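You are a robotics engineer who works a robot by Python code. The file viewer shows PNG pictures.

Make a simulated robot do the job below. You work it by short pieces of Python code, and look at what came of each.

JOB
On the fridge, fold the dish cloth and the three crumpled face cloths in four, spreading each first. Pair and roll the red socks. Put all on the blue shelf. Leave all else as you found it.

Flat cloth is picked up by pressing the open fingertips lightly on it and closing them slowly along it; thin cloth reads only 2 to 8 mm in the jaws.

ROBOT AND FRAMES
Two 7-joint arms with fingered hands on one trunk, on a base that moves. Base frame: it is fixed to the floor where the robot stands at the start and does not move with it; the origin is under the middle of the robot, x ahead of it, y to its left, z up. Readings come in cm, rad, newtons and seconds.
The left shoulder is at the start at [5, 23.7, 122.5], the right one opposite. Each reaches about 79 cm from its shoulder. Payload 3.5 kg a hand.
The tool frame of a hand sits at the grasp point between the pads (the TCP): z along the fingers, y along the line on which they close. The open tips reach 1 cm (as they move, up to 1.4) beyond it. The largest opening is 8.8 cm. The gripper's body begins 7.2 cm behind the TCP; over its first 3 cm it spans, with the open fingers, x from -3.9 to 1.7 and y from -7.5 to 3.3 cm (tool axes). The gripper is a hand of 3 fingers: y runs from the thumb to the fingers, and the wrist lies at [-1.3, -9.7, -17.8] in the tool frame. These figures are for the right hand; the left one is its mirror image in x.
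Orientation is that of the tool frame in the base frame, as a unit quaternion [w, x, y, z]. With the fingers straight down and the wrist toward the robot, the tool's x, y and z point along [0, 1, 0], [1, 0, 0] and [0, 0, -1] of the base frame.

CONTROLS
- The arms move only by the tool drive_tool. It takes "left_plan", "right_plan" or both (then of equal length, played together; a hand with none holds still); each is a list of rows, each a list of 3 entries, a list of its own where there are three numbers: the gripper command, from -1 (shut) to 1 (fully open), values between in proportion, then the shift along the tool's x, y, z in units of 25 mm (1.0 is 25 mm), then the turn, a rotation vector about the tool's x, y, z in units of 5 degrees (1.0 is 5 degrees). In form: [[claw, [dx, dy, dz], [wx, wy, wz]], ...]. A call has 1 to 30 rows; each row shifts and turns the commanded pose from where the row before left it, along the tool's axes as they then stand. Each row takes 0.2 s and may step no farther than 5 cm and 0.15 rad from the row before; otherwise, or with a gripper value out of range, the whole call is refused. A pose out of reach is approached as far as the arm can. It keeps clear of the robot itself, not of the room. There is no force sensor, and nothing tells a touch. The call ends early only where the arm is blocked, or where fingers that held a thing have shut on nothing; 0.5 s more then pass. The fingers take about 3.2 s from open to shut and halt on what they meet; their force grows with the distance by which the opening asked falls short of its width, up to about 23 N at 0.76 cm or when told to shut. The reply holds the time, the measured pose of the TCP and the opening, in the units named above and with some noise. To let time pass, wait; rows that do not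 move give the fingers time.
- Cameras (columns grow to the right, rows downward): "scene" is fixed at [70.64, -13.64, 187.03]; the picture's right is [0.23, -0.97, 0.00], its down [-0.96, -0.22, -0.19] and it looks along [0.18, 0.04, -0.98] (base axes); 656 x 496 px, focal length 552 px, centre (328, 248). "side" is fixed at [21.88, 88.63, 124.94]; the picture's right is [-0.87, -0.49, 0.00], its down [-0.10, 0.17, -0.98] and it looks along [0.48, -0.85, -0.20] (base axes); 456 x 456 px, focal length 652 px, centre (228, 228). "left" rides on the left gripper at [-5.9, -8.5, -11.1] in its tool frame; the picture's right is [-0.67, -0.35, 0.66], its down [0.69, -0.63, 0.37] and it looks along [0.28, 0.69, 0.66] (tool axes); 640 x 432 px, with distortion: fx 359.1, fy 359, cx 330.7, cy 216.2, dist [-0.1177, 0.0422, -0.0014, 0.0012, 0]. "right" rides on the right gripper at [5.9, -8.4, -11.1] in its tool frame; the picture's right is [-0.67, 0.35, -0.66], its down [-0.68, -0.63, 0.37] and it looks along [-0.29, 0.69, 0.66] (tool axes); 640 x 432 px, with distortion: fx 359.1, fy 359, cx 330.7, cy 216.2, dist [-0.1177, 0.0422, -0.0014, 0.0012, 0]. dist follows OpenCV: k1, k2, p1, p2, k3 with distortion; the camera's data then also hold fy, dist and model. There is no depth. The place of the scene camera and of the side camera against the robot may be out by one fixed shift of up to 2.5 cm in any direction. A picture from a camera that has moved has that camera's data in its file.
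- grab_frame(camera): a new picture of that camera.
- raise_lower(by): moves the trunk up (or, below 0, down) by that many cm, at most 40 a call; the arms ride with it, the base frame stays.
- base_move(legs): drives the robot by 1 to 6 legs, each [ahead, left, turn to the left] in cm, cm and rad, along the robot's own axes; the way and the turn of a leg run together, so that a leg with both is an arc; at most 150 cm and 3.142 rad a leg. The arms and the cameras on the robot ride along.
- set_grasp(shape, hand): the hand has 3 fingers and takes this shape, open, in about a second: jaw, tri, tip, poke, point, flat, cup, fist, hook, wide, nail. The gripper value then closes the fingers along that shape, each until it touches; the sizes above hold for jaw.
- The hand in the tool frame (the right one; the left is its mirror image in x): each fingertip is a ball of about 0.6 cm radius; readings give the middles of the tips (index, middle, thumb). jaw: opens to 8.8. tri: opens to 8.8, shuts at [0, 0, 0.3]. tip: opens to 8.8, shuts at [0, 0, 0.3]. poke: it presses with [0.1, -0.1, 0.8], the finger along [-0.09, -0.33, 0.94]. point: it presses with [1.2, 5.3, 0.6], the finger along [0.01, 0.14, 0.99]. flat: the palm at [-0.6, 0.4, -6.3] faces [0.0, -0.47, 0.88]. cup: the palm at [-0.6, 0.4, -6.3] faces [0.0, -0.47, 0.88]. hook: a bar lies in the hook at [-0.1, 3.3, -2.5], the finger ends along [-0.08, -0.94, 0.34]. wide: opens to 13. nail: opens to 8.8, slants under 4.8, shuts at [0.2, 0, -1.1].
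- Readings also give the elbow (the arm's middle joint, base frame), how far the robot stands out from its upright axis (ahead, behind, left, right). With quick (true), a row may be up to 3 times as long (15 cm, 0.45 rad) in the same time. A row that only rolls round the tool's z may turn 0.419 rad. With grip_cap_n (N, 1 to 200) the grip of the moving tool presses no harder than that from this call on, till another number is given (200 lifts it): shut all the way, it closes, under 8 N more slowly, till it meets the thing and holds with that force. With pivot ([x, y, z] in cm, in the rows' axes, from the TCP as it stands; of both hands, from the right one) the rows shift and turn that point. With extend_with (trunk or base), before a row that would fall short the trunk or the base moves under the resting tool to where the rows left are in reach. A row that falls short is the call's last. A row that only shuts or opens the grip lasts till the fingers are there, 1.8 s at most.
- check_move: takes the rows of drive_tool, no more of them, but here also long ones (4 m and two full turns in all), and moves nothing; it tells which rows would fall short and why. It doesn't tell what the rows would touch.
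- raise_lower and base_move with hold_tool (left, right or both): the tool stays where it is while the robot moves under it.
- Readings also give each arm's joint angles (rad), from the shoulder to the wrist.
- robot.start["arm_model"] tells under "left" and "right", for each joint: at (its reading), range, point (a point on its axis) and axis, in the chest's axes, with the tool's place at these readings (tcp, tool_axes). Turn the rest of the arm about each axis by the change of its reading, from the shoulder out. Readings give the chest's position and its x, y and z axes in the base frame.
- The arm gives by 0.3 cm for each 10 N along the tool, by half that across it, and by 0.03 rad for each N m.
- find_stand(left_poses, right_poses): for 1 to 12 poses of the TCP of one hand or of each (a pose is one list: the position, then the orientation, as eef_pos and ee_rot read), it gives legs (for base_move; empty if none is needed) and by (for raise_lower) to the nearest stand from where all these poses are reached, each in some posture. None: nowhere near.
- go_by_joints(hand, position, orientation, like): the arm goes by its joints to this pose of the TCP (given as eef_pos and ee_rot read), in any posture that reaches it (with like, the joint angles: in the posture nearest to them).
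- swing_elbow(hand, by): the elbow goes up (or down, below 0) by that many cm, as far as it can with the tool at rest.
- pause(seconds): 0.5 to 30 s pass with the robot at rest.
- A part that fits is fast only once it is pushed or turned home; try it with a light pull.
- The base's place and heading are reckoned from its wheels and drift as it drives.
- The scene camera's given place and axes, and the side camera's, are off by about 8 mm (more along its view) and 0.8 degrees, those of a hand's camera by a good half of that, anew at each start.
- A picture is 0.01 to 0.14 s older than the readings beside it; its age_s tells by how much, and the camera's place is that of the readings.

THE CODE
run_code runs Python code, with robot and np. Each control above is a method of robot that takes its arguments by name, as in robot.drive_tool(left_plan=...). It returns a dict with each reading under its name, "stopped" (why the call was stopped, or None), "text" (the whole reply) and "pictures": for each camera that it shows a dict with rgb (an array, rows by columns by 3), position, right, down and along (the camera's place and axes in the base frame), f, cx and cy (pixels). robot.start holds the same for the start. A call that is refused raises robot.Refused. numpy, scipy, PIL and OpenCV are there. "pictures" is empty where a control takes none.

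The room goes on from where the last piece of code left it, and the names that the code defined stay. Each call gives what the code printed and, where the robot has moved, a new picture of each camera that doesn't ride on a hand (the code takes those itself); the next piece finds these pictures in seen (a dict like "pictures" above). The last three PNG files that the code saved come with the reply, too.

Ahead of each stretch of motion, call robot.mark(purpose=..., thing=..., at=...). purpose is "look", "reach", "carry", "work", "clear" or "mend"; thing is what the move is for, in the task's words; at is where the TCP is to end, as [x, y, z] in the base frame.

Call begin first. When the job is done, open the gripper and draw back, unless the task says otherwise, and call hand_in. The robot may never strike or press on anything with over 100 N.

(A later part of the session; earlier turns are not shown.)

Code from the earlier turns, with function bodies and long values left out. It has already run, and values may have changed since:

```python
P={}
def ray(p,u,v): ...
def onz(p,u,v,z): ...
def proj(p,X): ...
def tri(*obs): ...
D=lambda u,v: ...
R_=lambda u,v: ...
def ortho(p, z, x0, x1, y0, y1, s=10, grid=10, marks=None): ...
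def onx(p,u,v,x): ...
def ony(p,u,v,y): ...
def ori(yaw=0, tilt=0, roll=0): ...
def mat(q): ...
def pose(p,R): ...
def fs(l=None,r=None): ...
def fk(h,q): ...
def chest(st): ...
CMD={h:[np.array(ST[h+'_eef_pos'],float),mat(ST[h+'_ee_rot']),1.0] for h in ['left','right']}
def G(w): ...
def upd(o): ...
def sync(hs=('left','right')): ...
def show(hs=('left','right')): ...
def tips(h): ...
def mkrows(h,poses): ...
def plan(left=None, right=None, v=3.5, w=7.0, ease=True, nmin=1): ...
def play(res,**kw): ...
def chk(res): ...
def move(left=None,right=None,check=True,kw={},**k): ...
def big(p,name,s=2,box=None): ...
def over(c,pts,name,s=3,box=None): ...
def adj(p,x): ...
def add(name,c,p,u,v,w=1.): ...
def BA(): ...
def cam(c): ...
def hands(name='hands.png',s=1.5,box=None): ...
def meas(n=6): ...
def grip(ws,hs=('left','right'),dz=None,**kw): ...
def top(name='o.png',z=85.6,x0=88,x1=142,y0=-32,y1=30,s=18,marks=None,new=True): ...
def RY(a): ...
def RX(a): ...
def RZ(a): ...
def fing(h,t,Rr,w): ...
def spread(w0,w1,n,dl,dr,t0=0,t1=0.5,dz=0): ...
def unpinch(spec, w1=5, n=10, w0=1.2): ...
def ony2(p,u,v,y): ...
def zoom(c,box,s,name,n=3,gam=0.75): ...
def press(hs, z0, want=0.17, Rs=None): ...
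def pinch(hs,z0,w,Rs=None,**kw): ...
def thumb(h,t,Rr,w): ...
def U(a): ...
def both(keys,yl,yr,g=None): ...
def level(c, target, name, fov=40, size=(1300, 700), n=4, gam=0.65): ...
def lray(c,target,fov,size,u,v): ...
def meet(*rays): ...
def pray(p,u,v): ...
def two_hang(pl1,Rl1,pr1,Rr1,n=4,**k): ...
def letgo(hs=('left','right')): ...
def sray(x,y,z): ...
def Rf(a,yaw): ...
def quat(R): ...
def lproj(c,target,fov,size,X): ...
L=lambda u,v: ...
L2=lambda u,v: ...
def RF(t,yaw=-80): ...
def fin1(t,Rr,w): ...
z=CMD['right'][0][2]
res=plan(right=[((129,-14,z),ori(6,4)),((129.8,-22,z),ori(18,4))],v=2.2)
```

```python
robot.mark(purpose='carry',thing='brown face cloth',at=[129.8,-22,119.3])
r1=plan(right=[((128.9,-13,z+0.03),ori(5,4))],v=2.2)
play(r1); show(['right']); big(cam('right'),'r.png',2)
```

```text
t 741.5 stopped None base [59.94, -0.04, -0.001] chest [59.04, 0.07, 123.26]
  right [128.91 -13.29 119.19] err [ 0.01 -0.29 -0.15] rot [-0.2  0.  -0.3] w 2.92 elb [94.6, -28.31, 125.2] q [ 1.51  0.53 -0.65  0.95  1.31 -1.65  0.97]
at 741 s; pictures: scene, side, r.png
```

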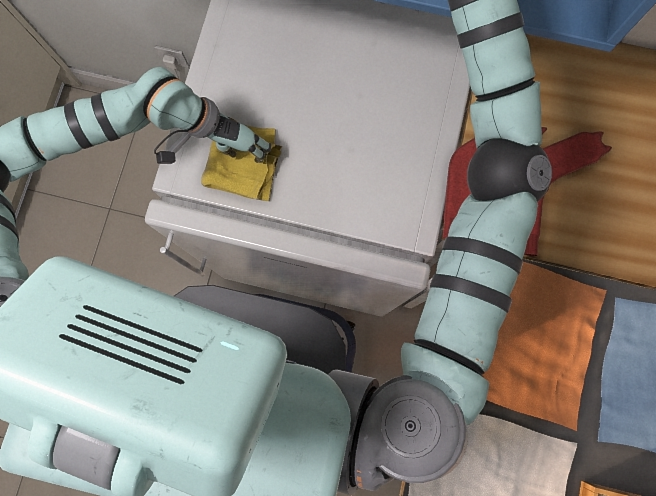

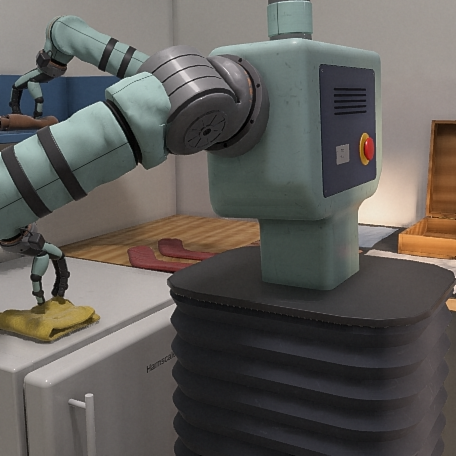

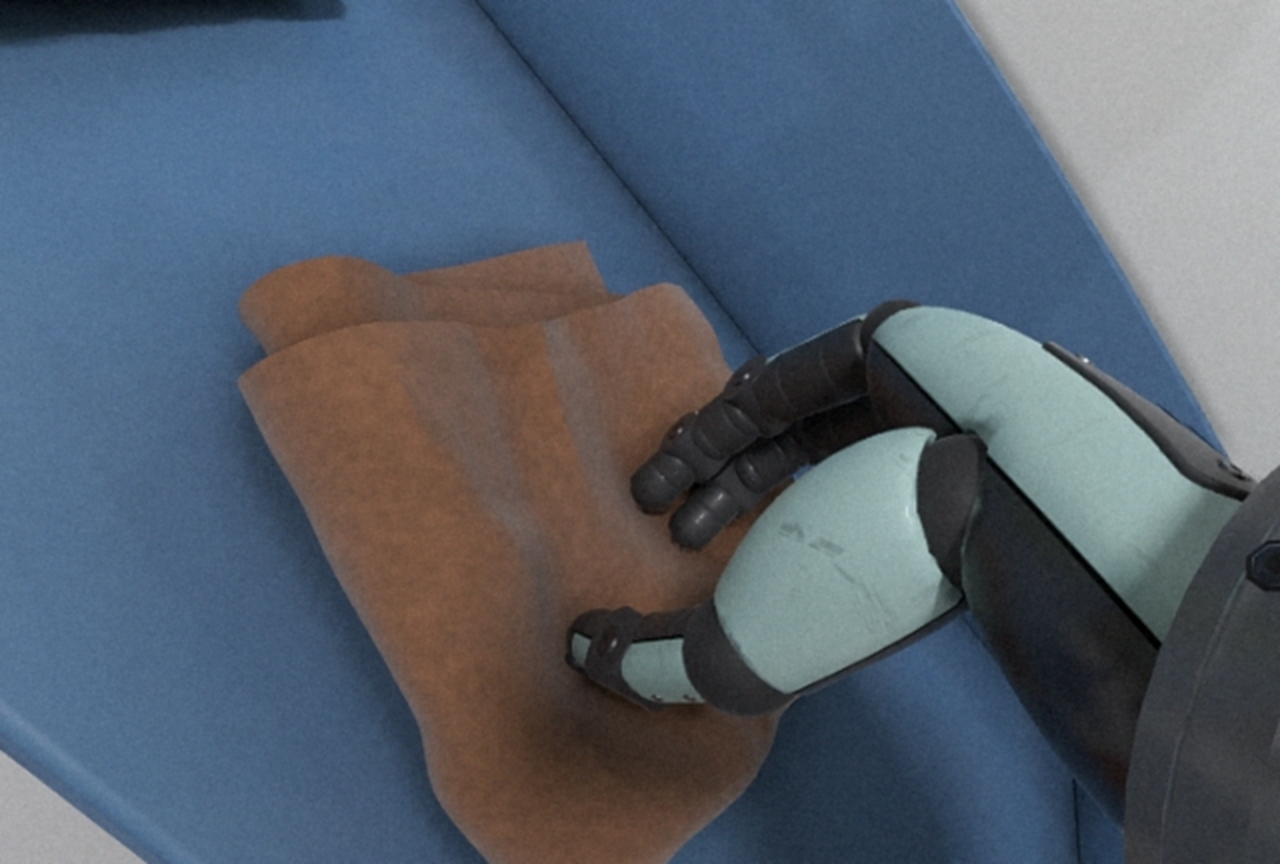

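```python
move(right=[((129.9,-21.3,z+0.03),ori(18,4))],v=2.2)
robot.mark(purpose='clear',thing='brown face cloth',at=[124,-21,127])
move(right=[((129.9,-21.3,121.5),ori(18,4)),((126,-21.3,127),ori(10,10))],v=3.0)
show(['right']); big(cam('right'),'r.png',2)
ortho(P['right'],118.3,114,146,-44,10,22,grid=5).save('o.png')
```

```text
t 745.0 stopped None base [59.94, -0.04, -0.001] chest [59.11, -0.05, 123.26]
  right [125.92 -21.65 126.67] err [-0.08 -0.35 -0.33] rot [-0.3  0.1 -0.4] w 3.08 elb [92.4, -35.7, 126.3] q [ 1.46  0.78 -0.52  1.19  1.48 -1.75  0.87]
at 745 s; pictures: scene, side, r.png, o.png
```

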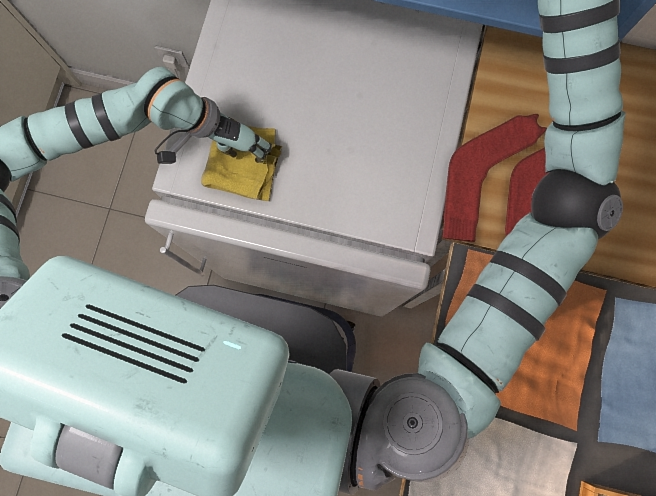

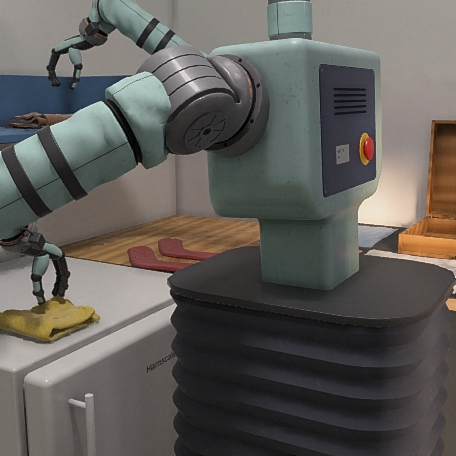

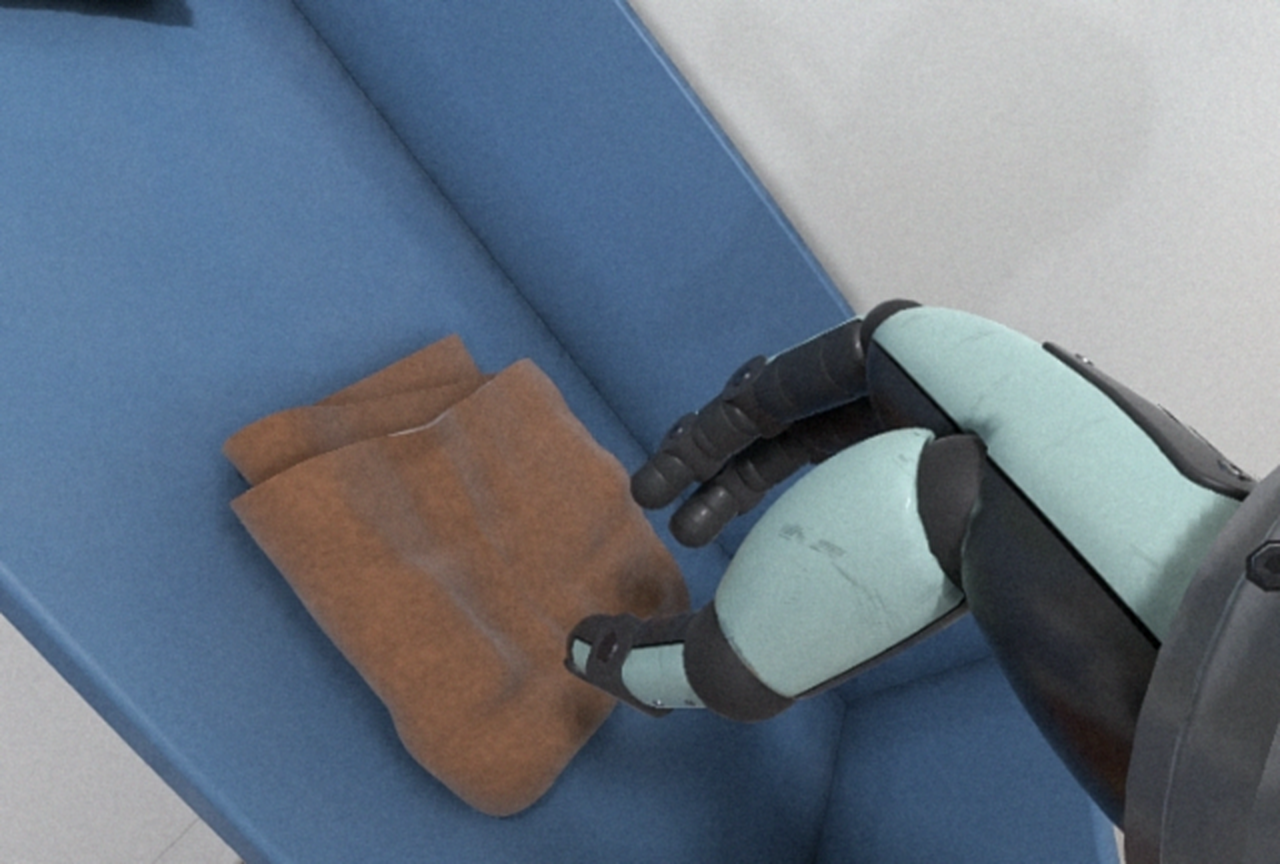

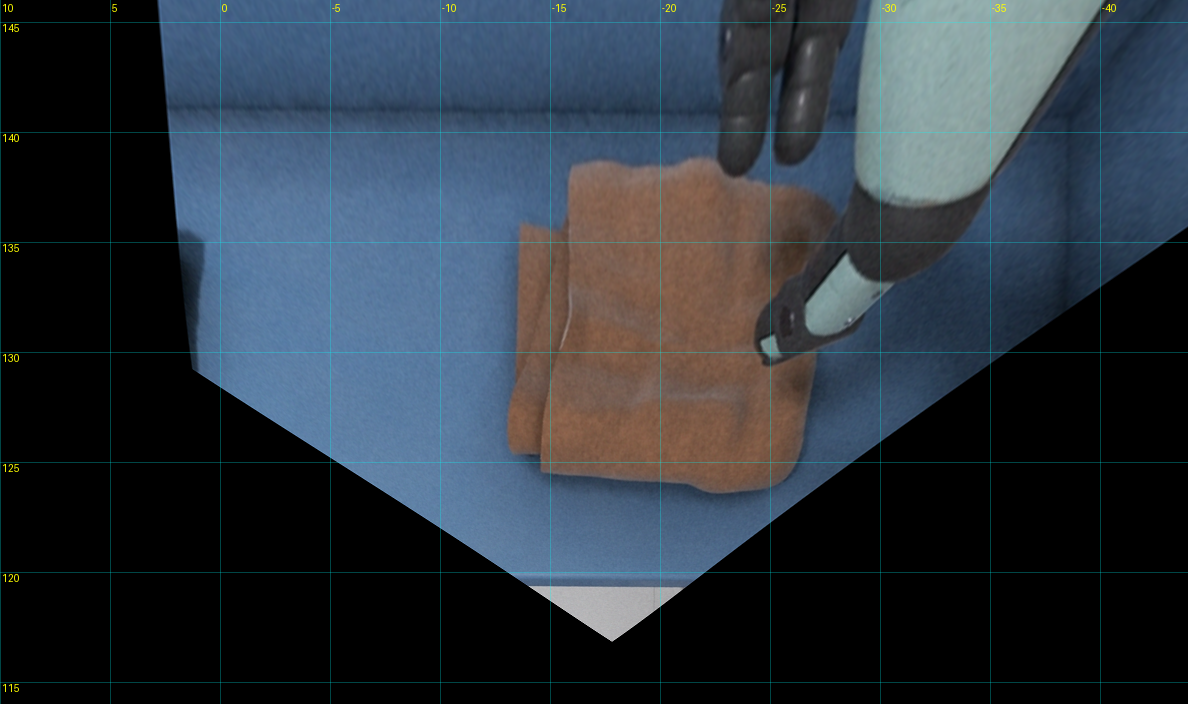

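```python
robot.mark(purpose='reach',thing='yellow face cloth',at=[101.6,10.3,87.2])
pl=CMD['left'][0]
move(left=[(pl,None),(pl+[0,0,-1.5],None),(pl+[0,0,-2.6],None)],right=[((116,-24,127),ori(5,10)),((108,-31,117),ori(0,8)),((103,-36,104),ori(0,4),G(4.4))],v=4.2)
press(['left'],87.2)
show(['left','right']); hands('hands.png',1.2)
top('o.png',z=86,x0=88,x1=130,y0=-60,y1=35,s=14)
```

```text
press {'left': (87.3, np.float64(0.1))}
  press {'left': (87.19, np.float64(0.19))}
  tips left [[101.61, 7.68, 86.94], [102.93, 7.79, 86.94], [101.52, 12.34, 86.92]]
t 749.2 stopped None base [59.94, -0.04, -0.001] chest [58.89, -0.15, 123.29]
  left [101.8    9.97  87.19] err [ 0.2  -0.33  0.15] rot [-0.3 -0.7  0.2] w 3.58 elb [83.4, 41.9, 108.9] q [ 0.77  0.84 -0.98  1.75 -1.99  1.07  2.17]
  right [102.76 -36.34 103.73] err [-0.24 -0.34 -0.27] rot [-0.2 -0.2 -0.2] w 4.32 elb [68.0, -53.5, 117.9] q [ 0.18  1.39 -0.09  2.21  1.33 -1.36  1.16]
at 749 s; pictures: scene, side, hands.png, o.png
```

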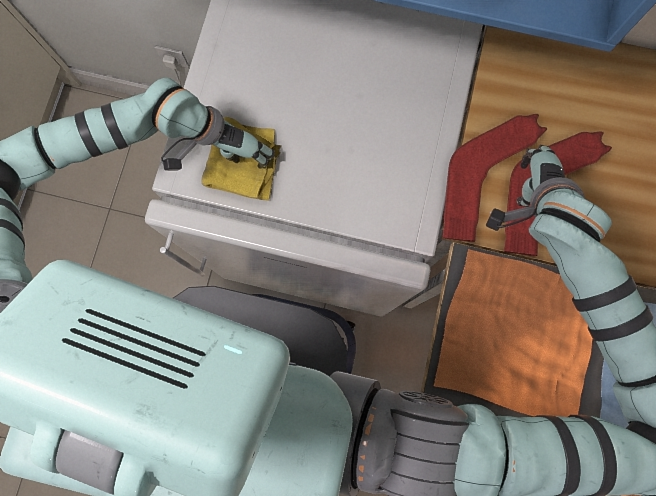

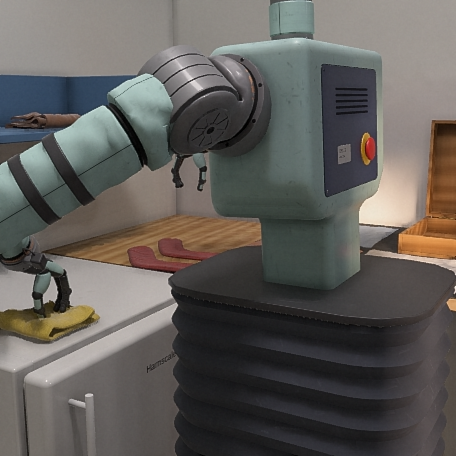

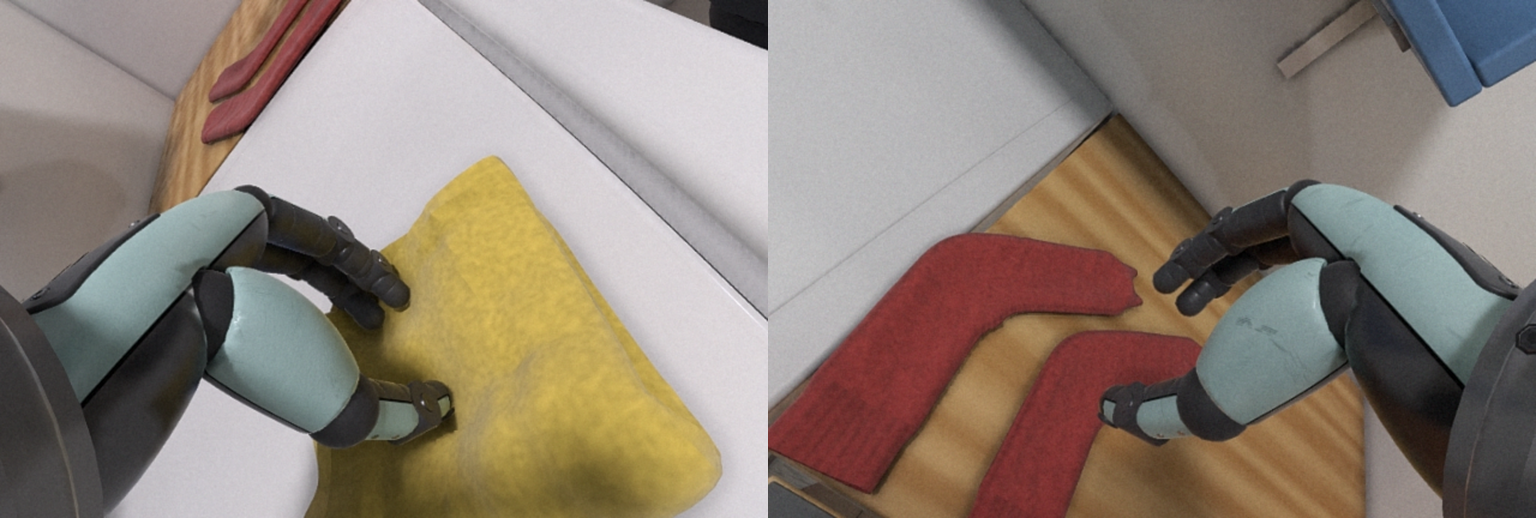

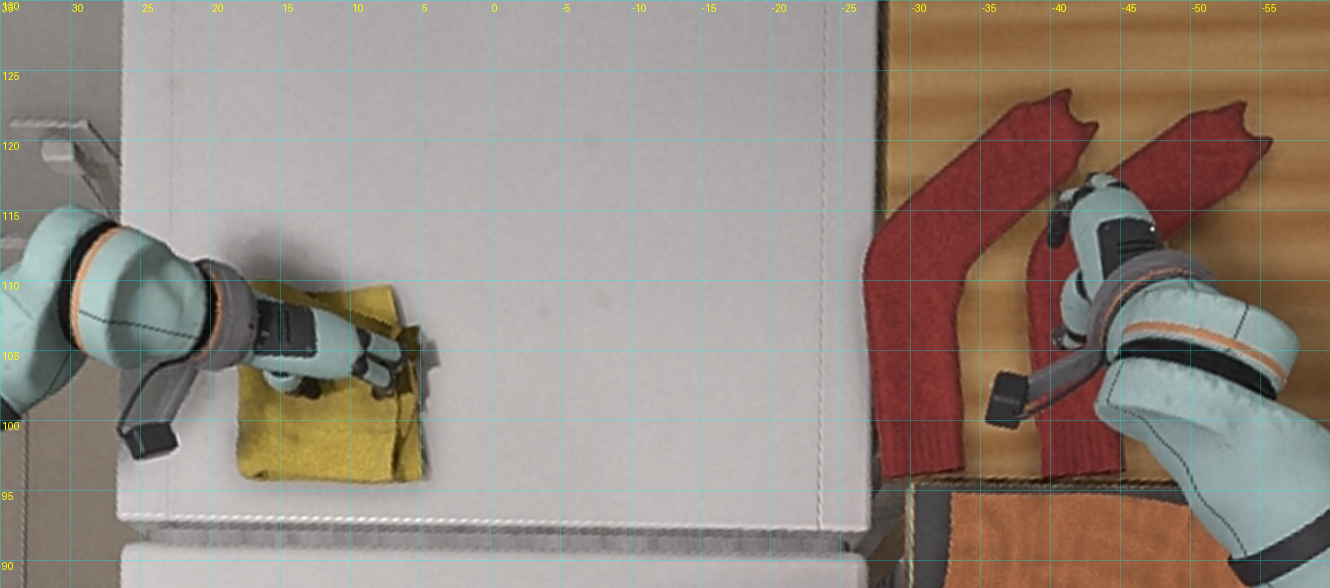

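```python
zl=CMD['left'][0][2]
robot.mark(purpose='work',thing='yellow face cloth',at=[101.6,23.6,87.1])
move(left=[((101.6,23.7,zl+0.03),ori(-78,1))],v=2.4)
show(['left'])
Rc=ori(-80,55)
keys=[((101.6,23.9,90),ori(-78,3),G(4)),((101.5,33,91),ori(-76,32),G(7)),thumb('left',(101,35,82.8),Rc,7),thumb('left',(101.3,32.5,82.0),Rc,7),thumb('left',(101.7,28.3,82.2),Rc,7)]
carry=[((102,27,90),ori(-78,55)),((102,22,101),ori(-65,52)),((104,12,116),ori(-40,52)),((109,2.5,127),ori(-14,52)),((116,-0.5,129.3),ori(-10,54)),((135,-6.8,127),ori(-10,58)),((133.3,-6.5,124.8),ori(-10,55)),((130.6,-6.0,122.8),ori(-10,50)),((128.5,-5.6,120.6),ori(-10,45)),((127.9,-5.5,119.5),ori(-10,43))]
print(chk(plan(left=keys+carry)))
top('o.png',z=86,x0=88,x1=120,y0=0,y1=45,s=24); big(cam('left'),'l.png',2)
```

```text
t 751.3 stopped None base [59.94, -0.04, -0.001] chest [58.86, -0.16, 123.27]
  left [101.77  23.28  87.15] err [ 0.17 -0.42  0.08] rot [-0.7 -0.7  0.2] w 2.66 elb [77.2, 48.6, 112.2] q [ 0.59  1.12 -0.85  1.74 -1.71  1.01  1.92]
True
at 751 s; pictures: scene, side, o.png, l.png
```

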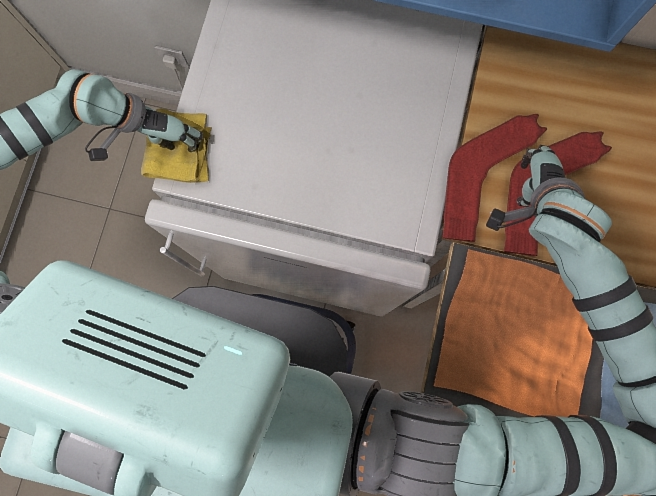

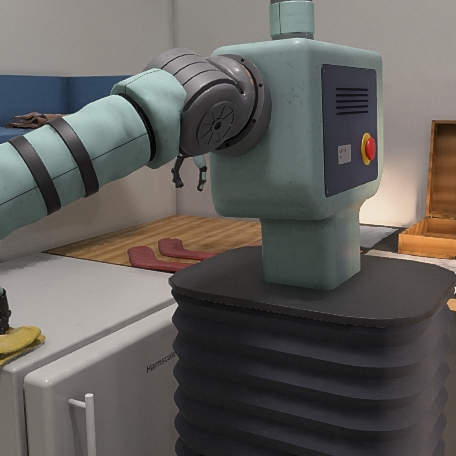

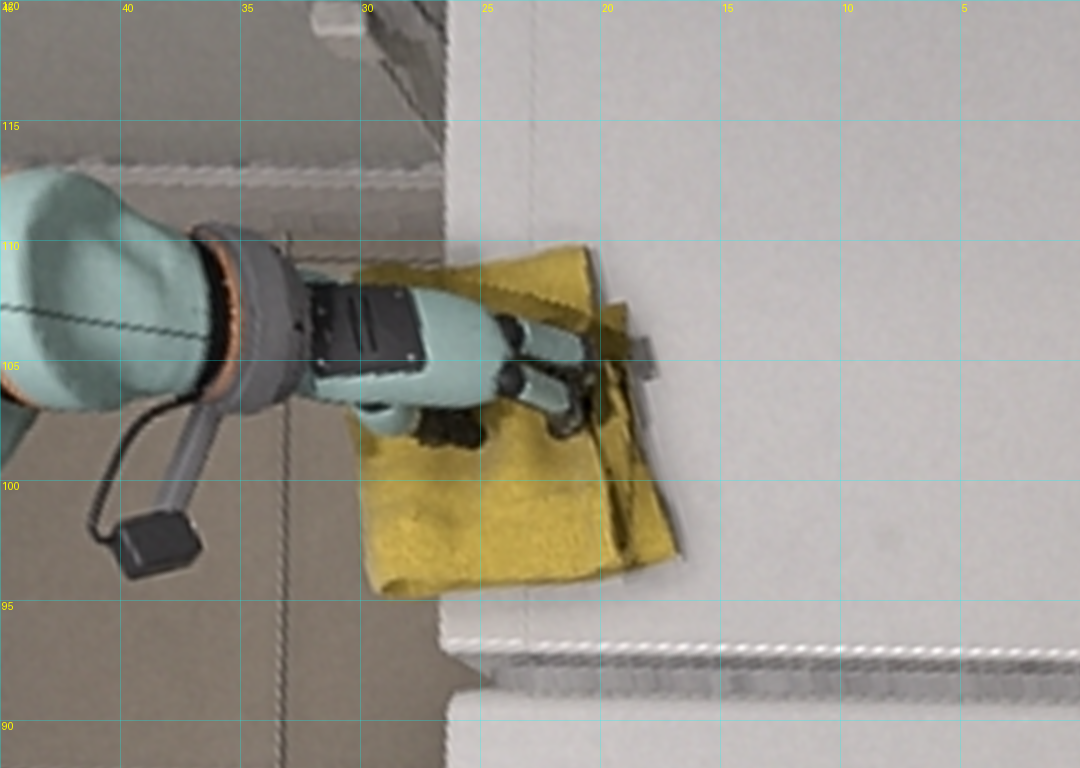

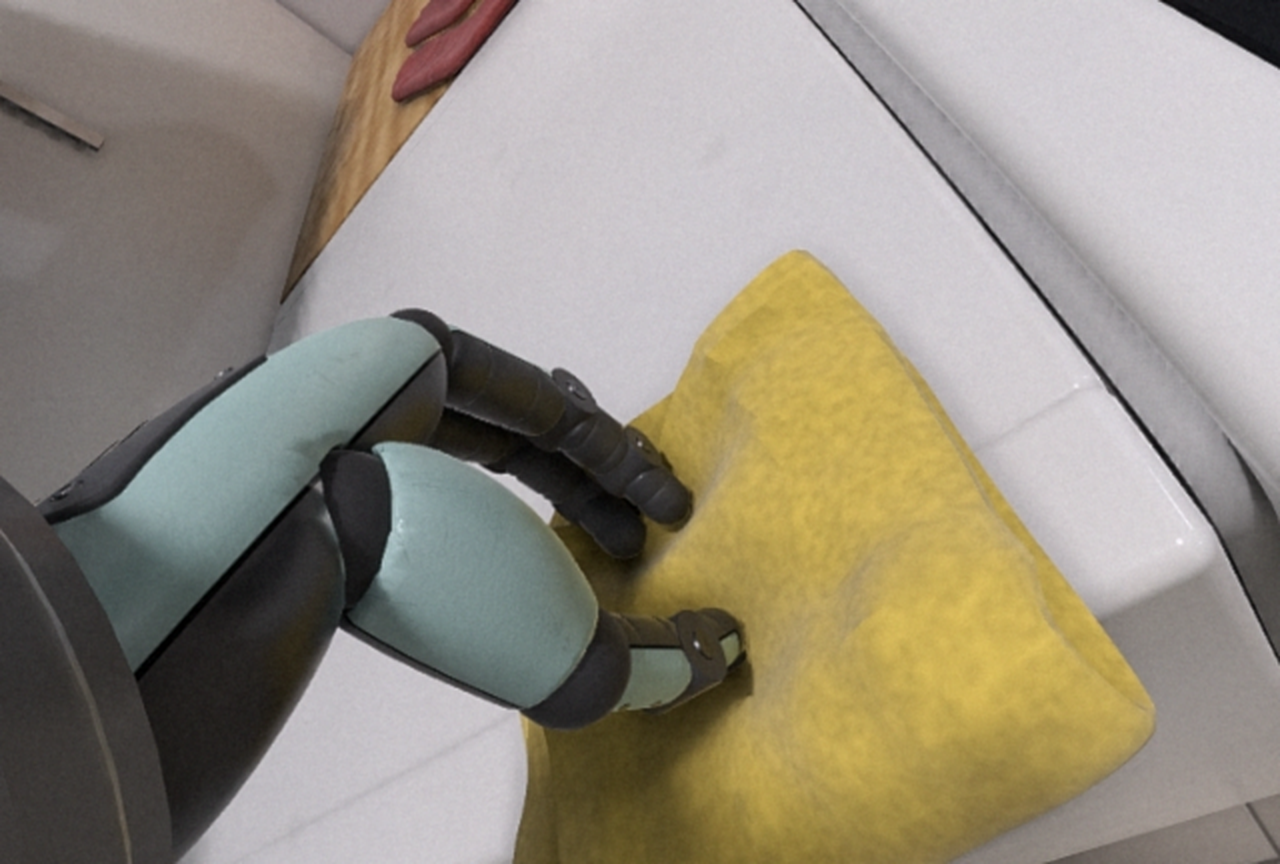

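```python
robot.mark(purpose='reach',thing='yellow face cloth',at=[102,27.5,85.5])
keys=[((101.6,23.8,89.5),ori(-78,2),G(3)),((101.5,33,91),ori(-76,32),G(7)),thumb('left',(101,35,82.8),Rc,7),thumb('left',(101.6,32.5,82.0),Rc,7)]
move(left=keys,v=3.2)
show(['left']); print(tips('left'))
top('o.png',z=86,x0=88,x1=120,y0=0,y1=45,s=24); big(cam('left'),'l.png',2)
```

```text
t 754.0 stopped None base [59.93, -0.04, -0.001] chest [58.94, -0.06, 123.27]
  left [102.2   30.04  85.24] err [ 0.21 -0.25 -0.22] rot [-0.3 -0.1  0.3] w 7.08 elb [77.2, 42.8, 103.9] q [ 0.47  0.79 -0.62  0.71 -1.06  1.97  0.36]
[[102.18  27.34  88.39]
 [103.66  27.55  88.3 ]
 [101.88  32.07  81.69]]
at 754 s; pictures: scene, side, o.png, l.png
```

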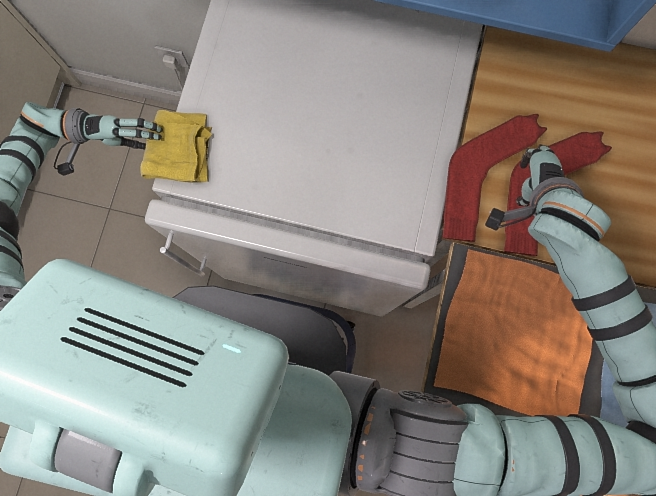

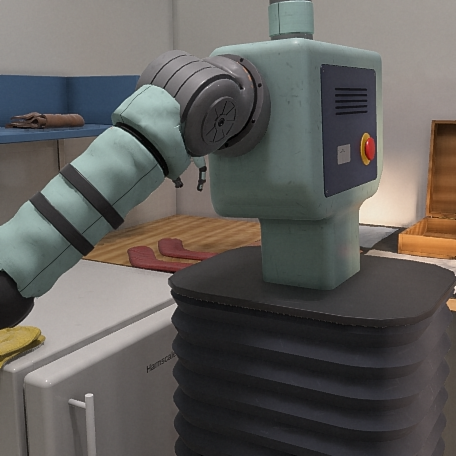

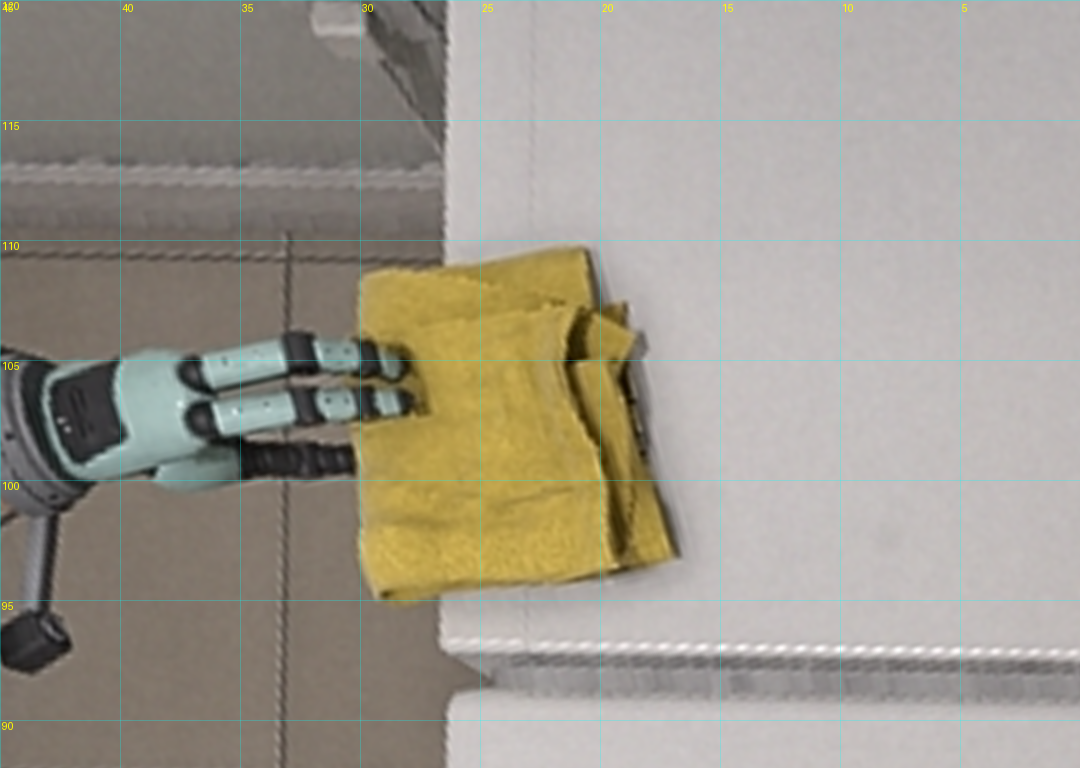

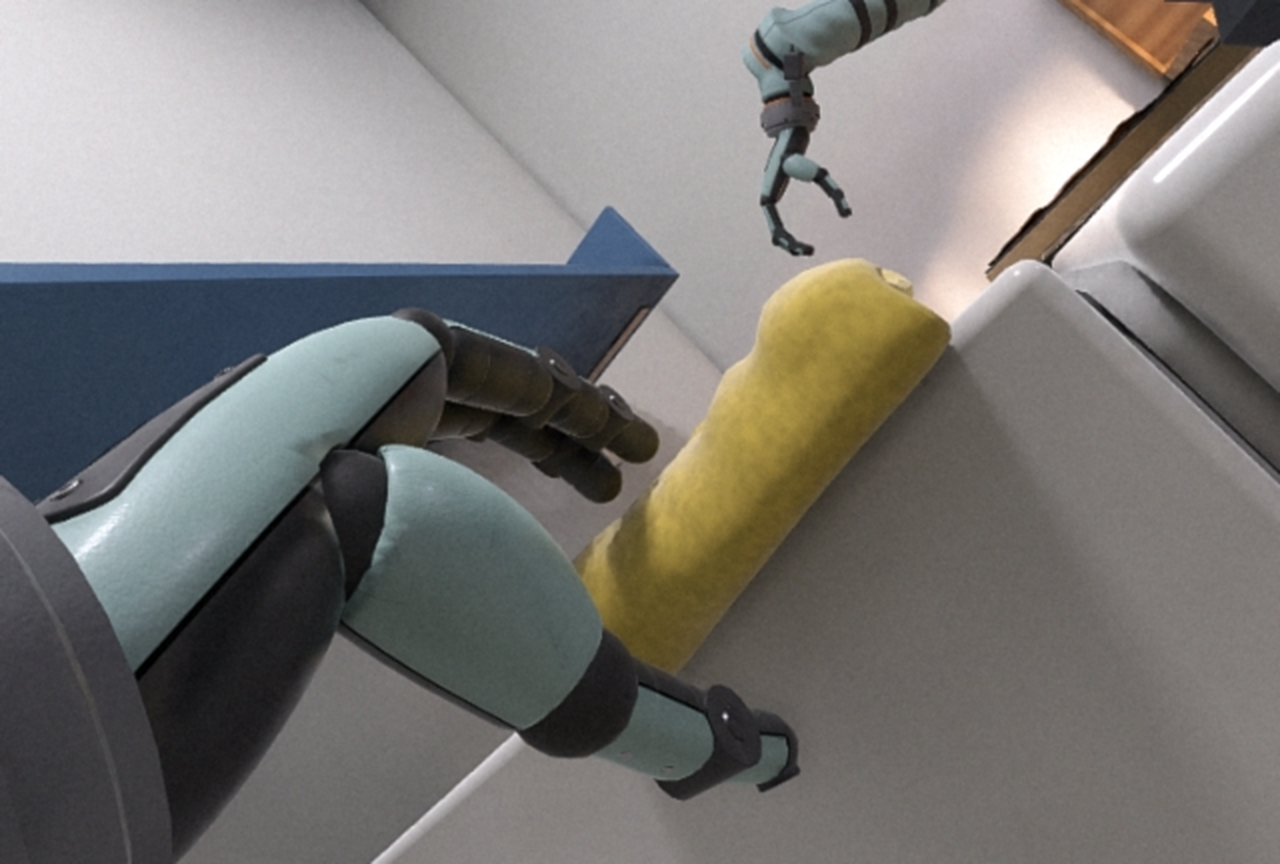

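```python
move(left=[thumb('left',(101.7,30.8,82.5),Rc,7.4),thumb('left',(101.8,28.55,82.7),Rc,7.4)],v=2)
ks=[]
for s in np.linspace(0,1,14)[1:]:
    w=7.4+(1.3-7.4)*s; t=(101.8,28.55-0.3*s,82.7+(85.8-82.7)*min(1,s*1.15))
    ks.append(thumb('left',t,Rc,w))
p,Rr,g=ks[-1]; ks+=[(p,Rr,-1),(p,Rr,-1)]
play({'left':ks}); show(['left']); print(tips('left'))
top('o.png',z=86,x0=88,x1=120,y0=0,y1=45,s=24); big(cam('left'),'l.png',2)
```

```text
t 759.0 stopped None base [59.94, -0.04, -0.001] chest [58.92, -0.08, 123.27]
  left [102.11  27.47  86.71] err [ 0.2  -0.18 -0.22] rot [-0.3 -0.2  0.4] w 0.76 elb [75.2, 43.8, 103.7] q [ 0.4   0.81 -0.56  0.93 -0.99  1.78  0.52]
[[101.69  26.73  87.17]
 [103.24  26.86  87.25]
 [101.87  27.92  85.8 ]]
at 759 s; pictures: scene, side, o.png, l.png
```

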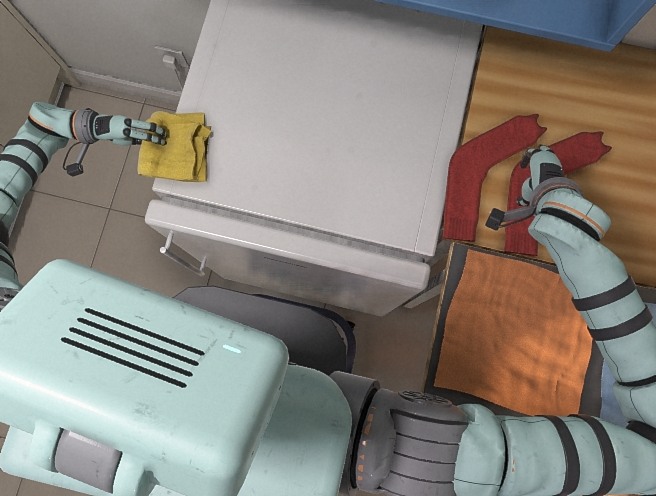

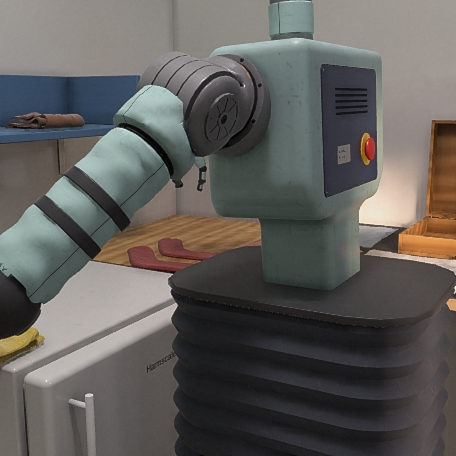

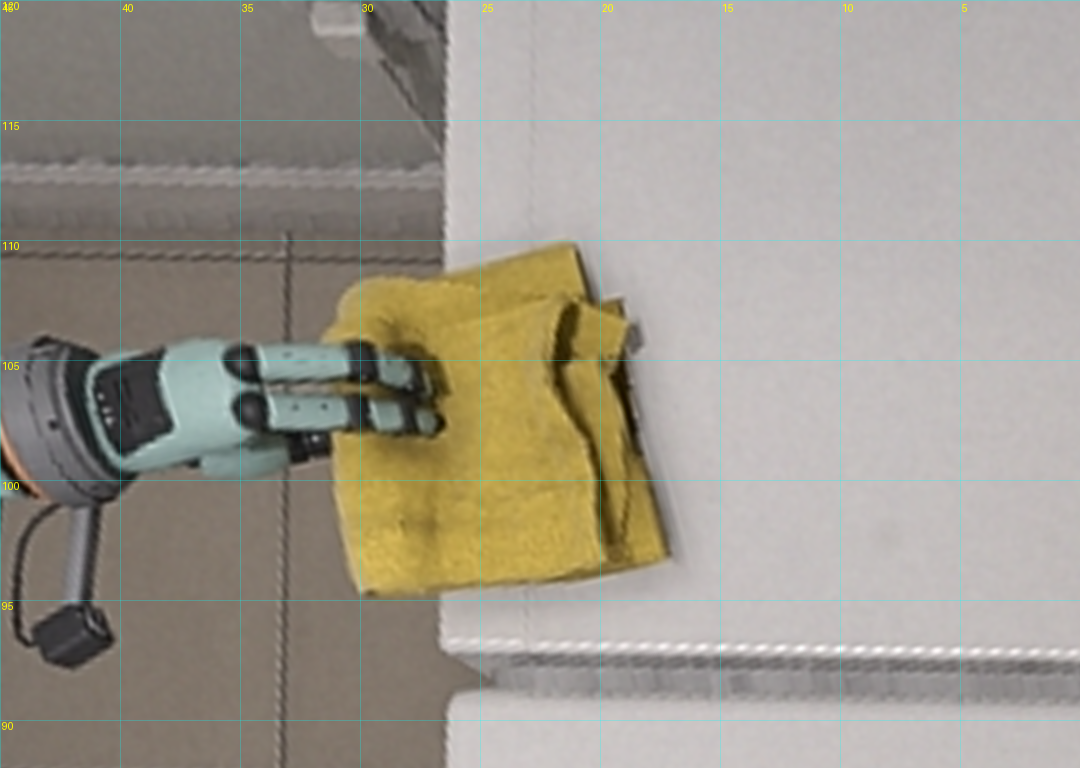

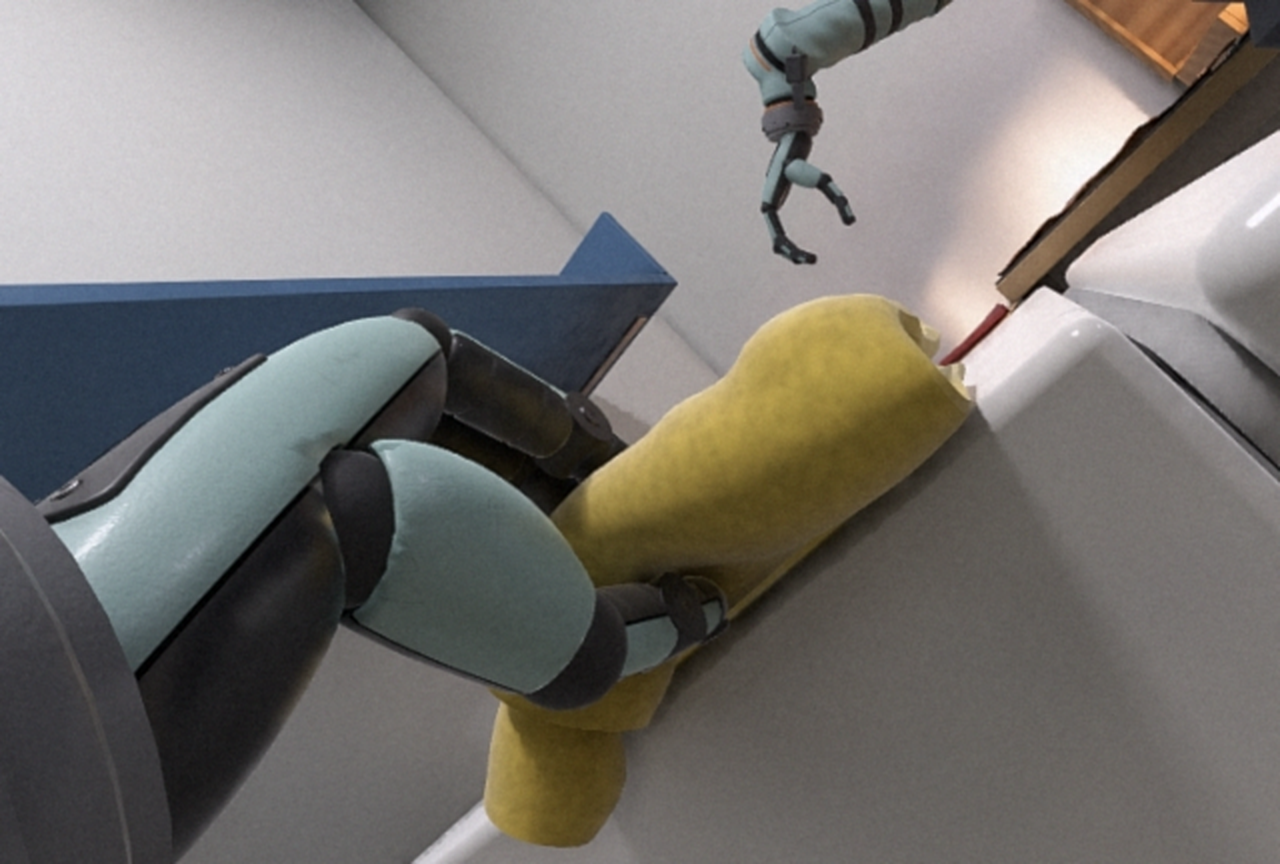

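```python
robot.mark(purpose='carry',thing='yellow face cloth',at=[128,-5.5,119.5])
c1=[((102,27.3,90),ori(-78,55)),((102,22,101),ori(-65,52)),((104,12,116),ori(-40,52)),((109,2,127),ori(-14,52)),((115,-2.5,129.6),ori(-10,54))]
c2=[((135,-6.3,127.4),ori(-10,58)),((133.3,-6.0,124.8),ori(-10,55)),((130.6,-5.6,122.8),ori(-10,50)),((128.5,-5.2,120.6),ori(-10,45)),((127.9,-5.1,119.5),ori(-10,43))]
print(chk(plan(left=c1+c2)))
move(left=c1,v=3.0); show(['left'])
big(cam('left'),'l.png',2); level('right',(117,-2,124),'r.png',fov=45,size=(1000,800)); zoom('side',(0,40,200,220),5,'s.png')
```

```text
True
t 764.3 stopped None base [59.94, -0.04, -0.001] chest [59.03, -0.23, 123.17]
  left [115.02  -2.46 129.58] err [ 0.02  0.04 -0.02] rot [ 0.  -0.3  0.1] w 0.0 elb [94.3, 30.5, 126.3] q [ 1.55  0.64 -1.03  1.96  0.65 -1.76  1.92]
at 765 s; pictures: scene, side, l.png, r.png, s.png
```

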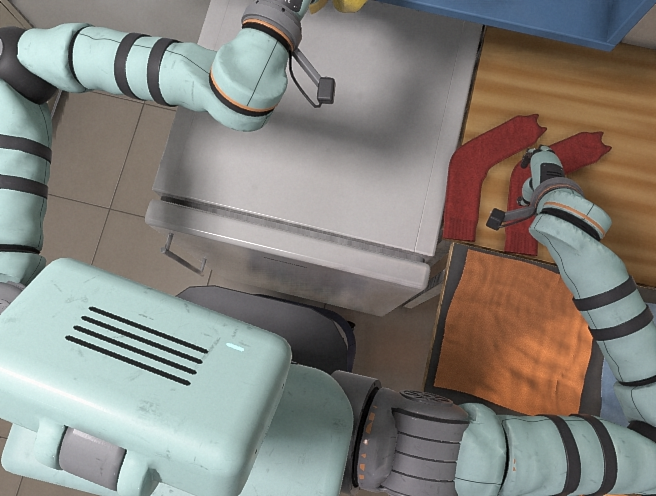

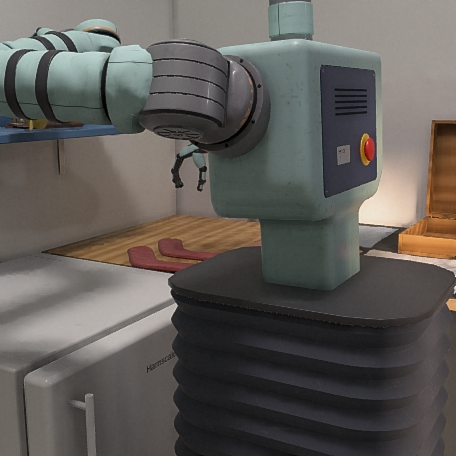

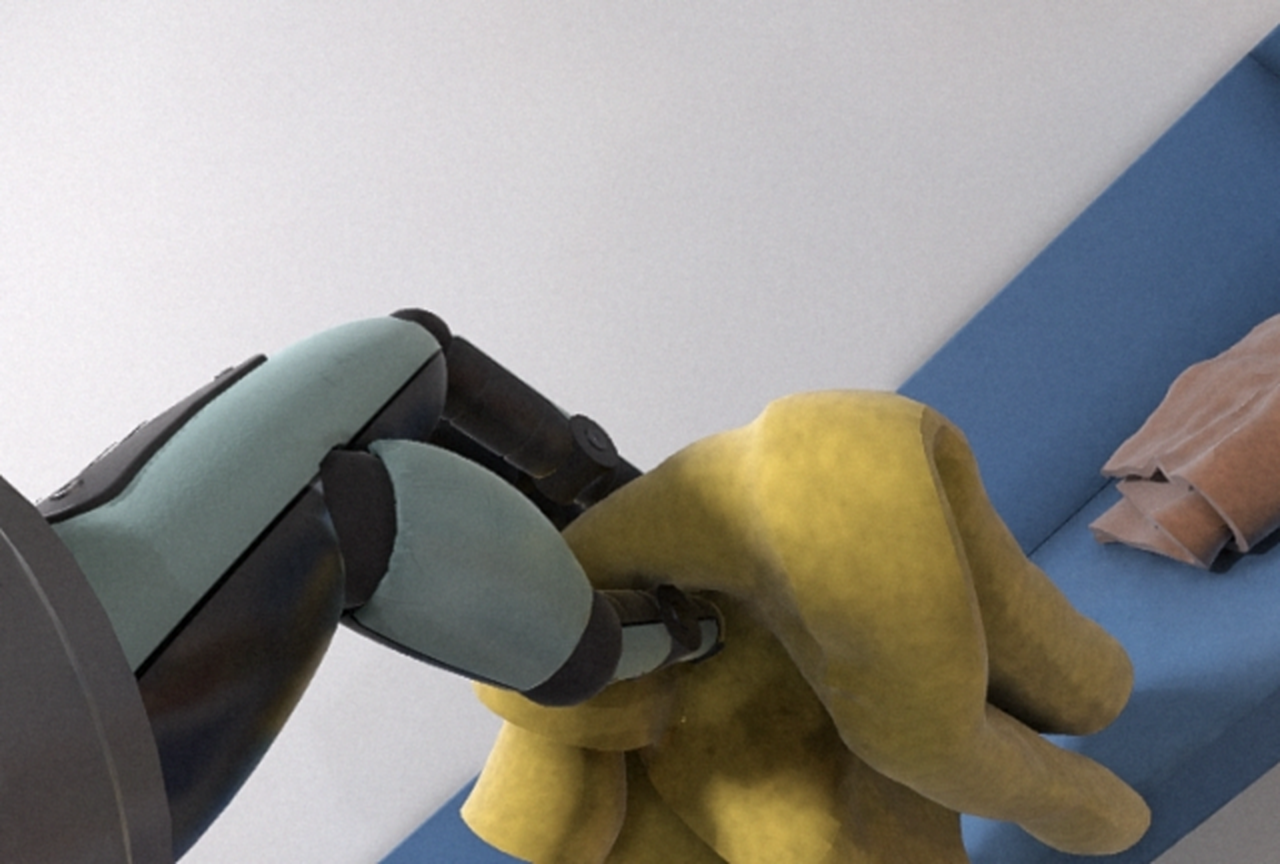

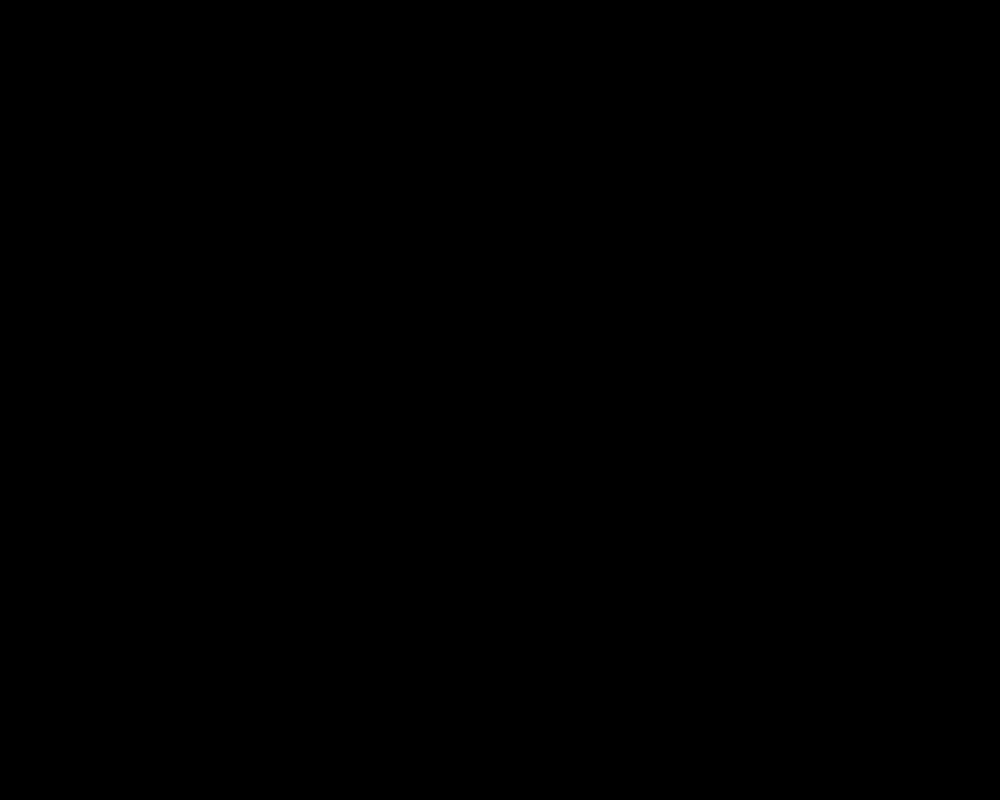

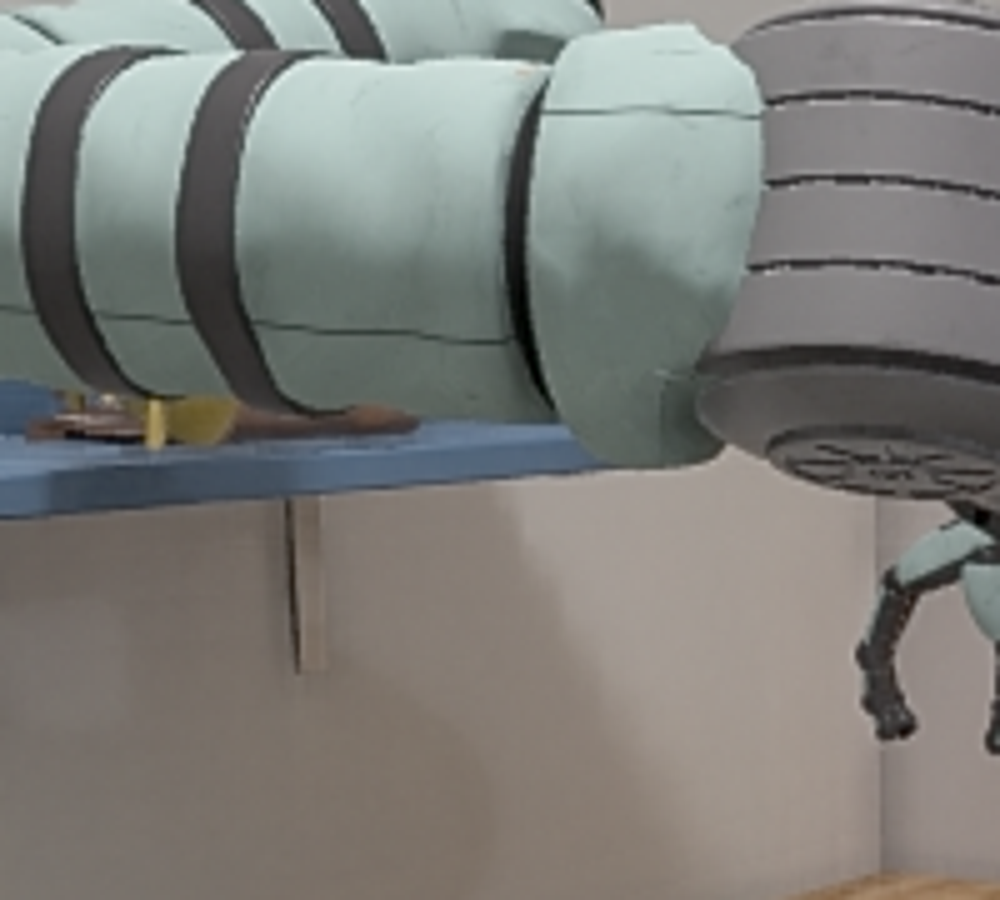

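```python
c2=[((123,-4.8,130.3),ori(-10,57)),((135,-6.4,128.2),ori(-10,58))]
move(left=c2,v=2.6); show(['left'])
big(cam('left'),'l.png',2); zoom('side',(0,40,200,220),5,'s.png')
```

```text
t 767.5 stopped None base [59.94, -0.04, -0.001] chest [59.04, -0.27, 123.36]
  left [135.11  -6.33 128.24] err [0.11 0.07 0.04] rot [-0.2 -0.1  0.3] w 0.0 elb [94.7, 18.7, 127.5] q [ 1.71  0.28 -1.23  0.82  0.19 -0.83  1.78]
at 768 s; pictures: scene, side, l.png, s.png
```

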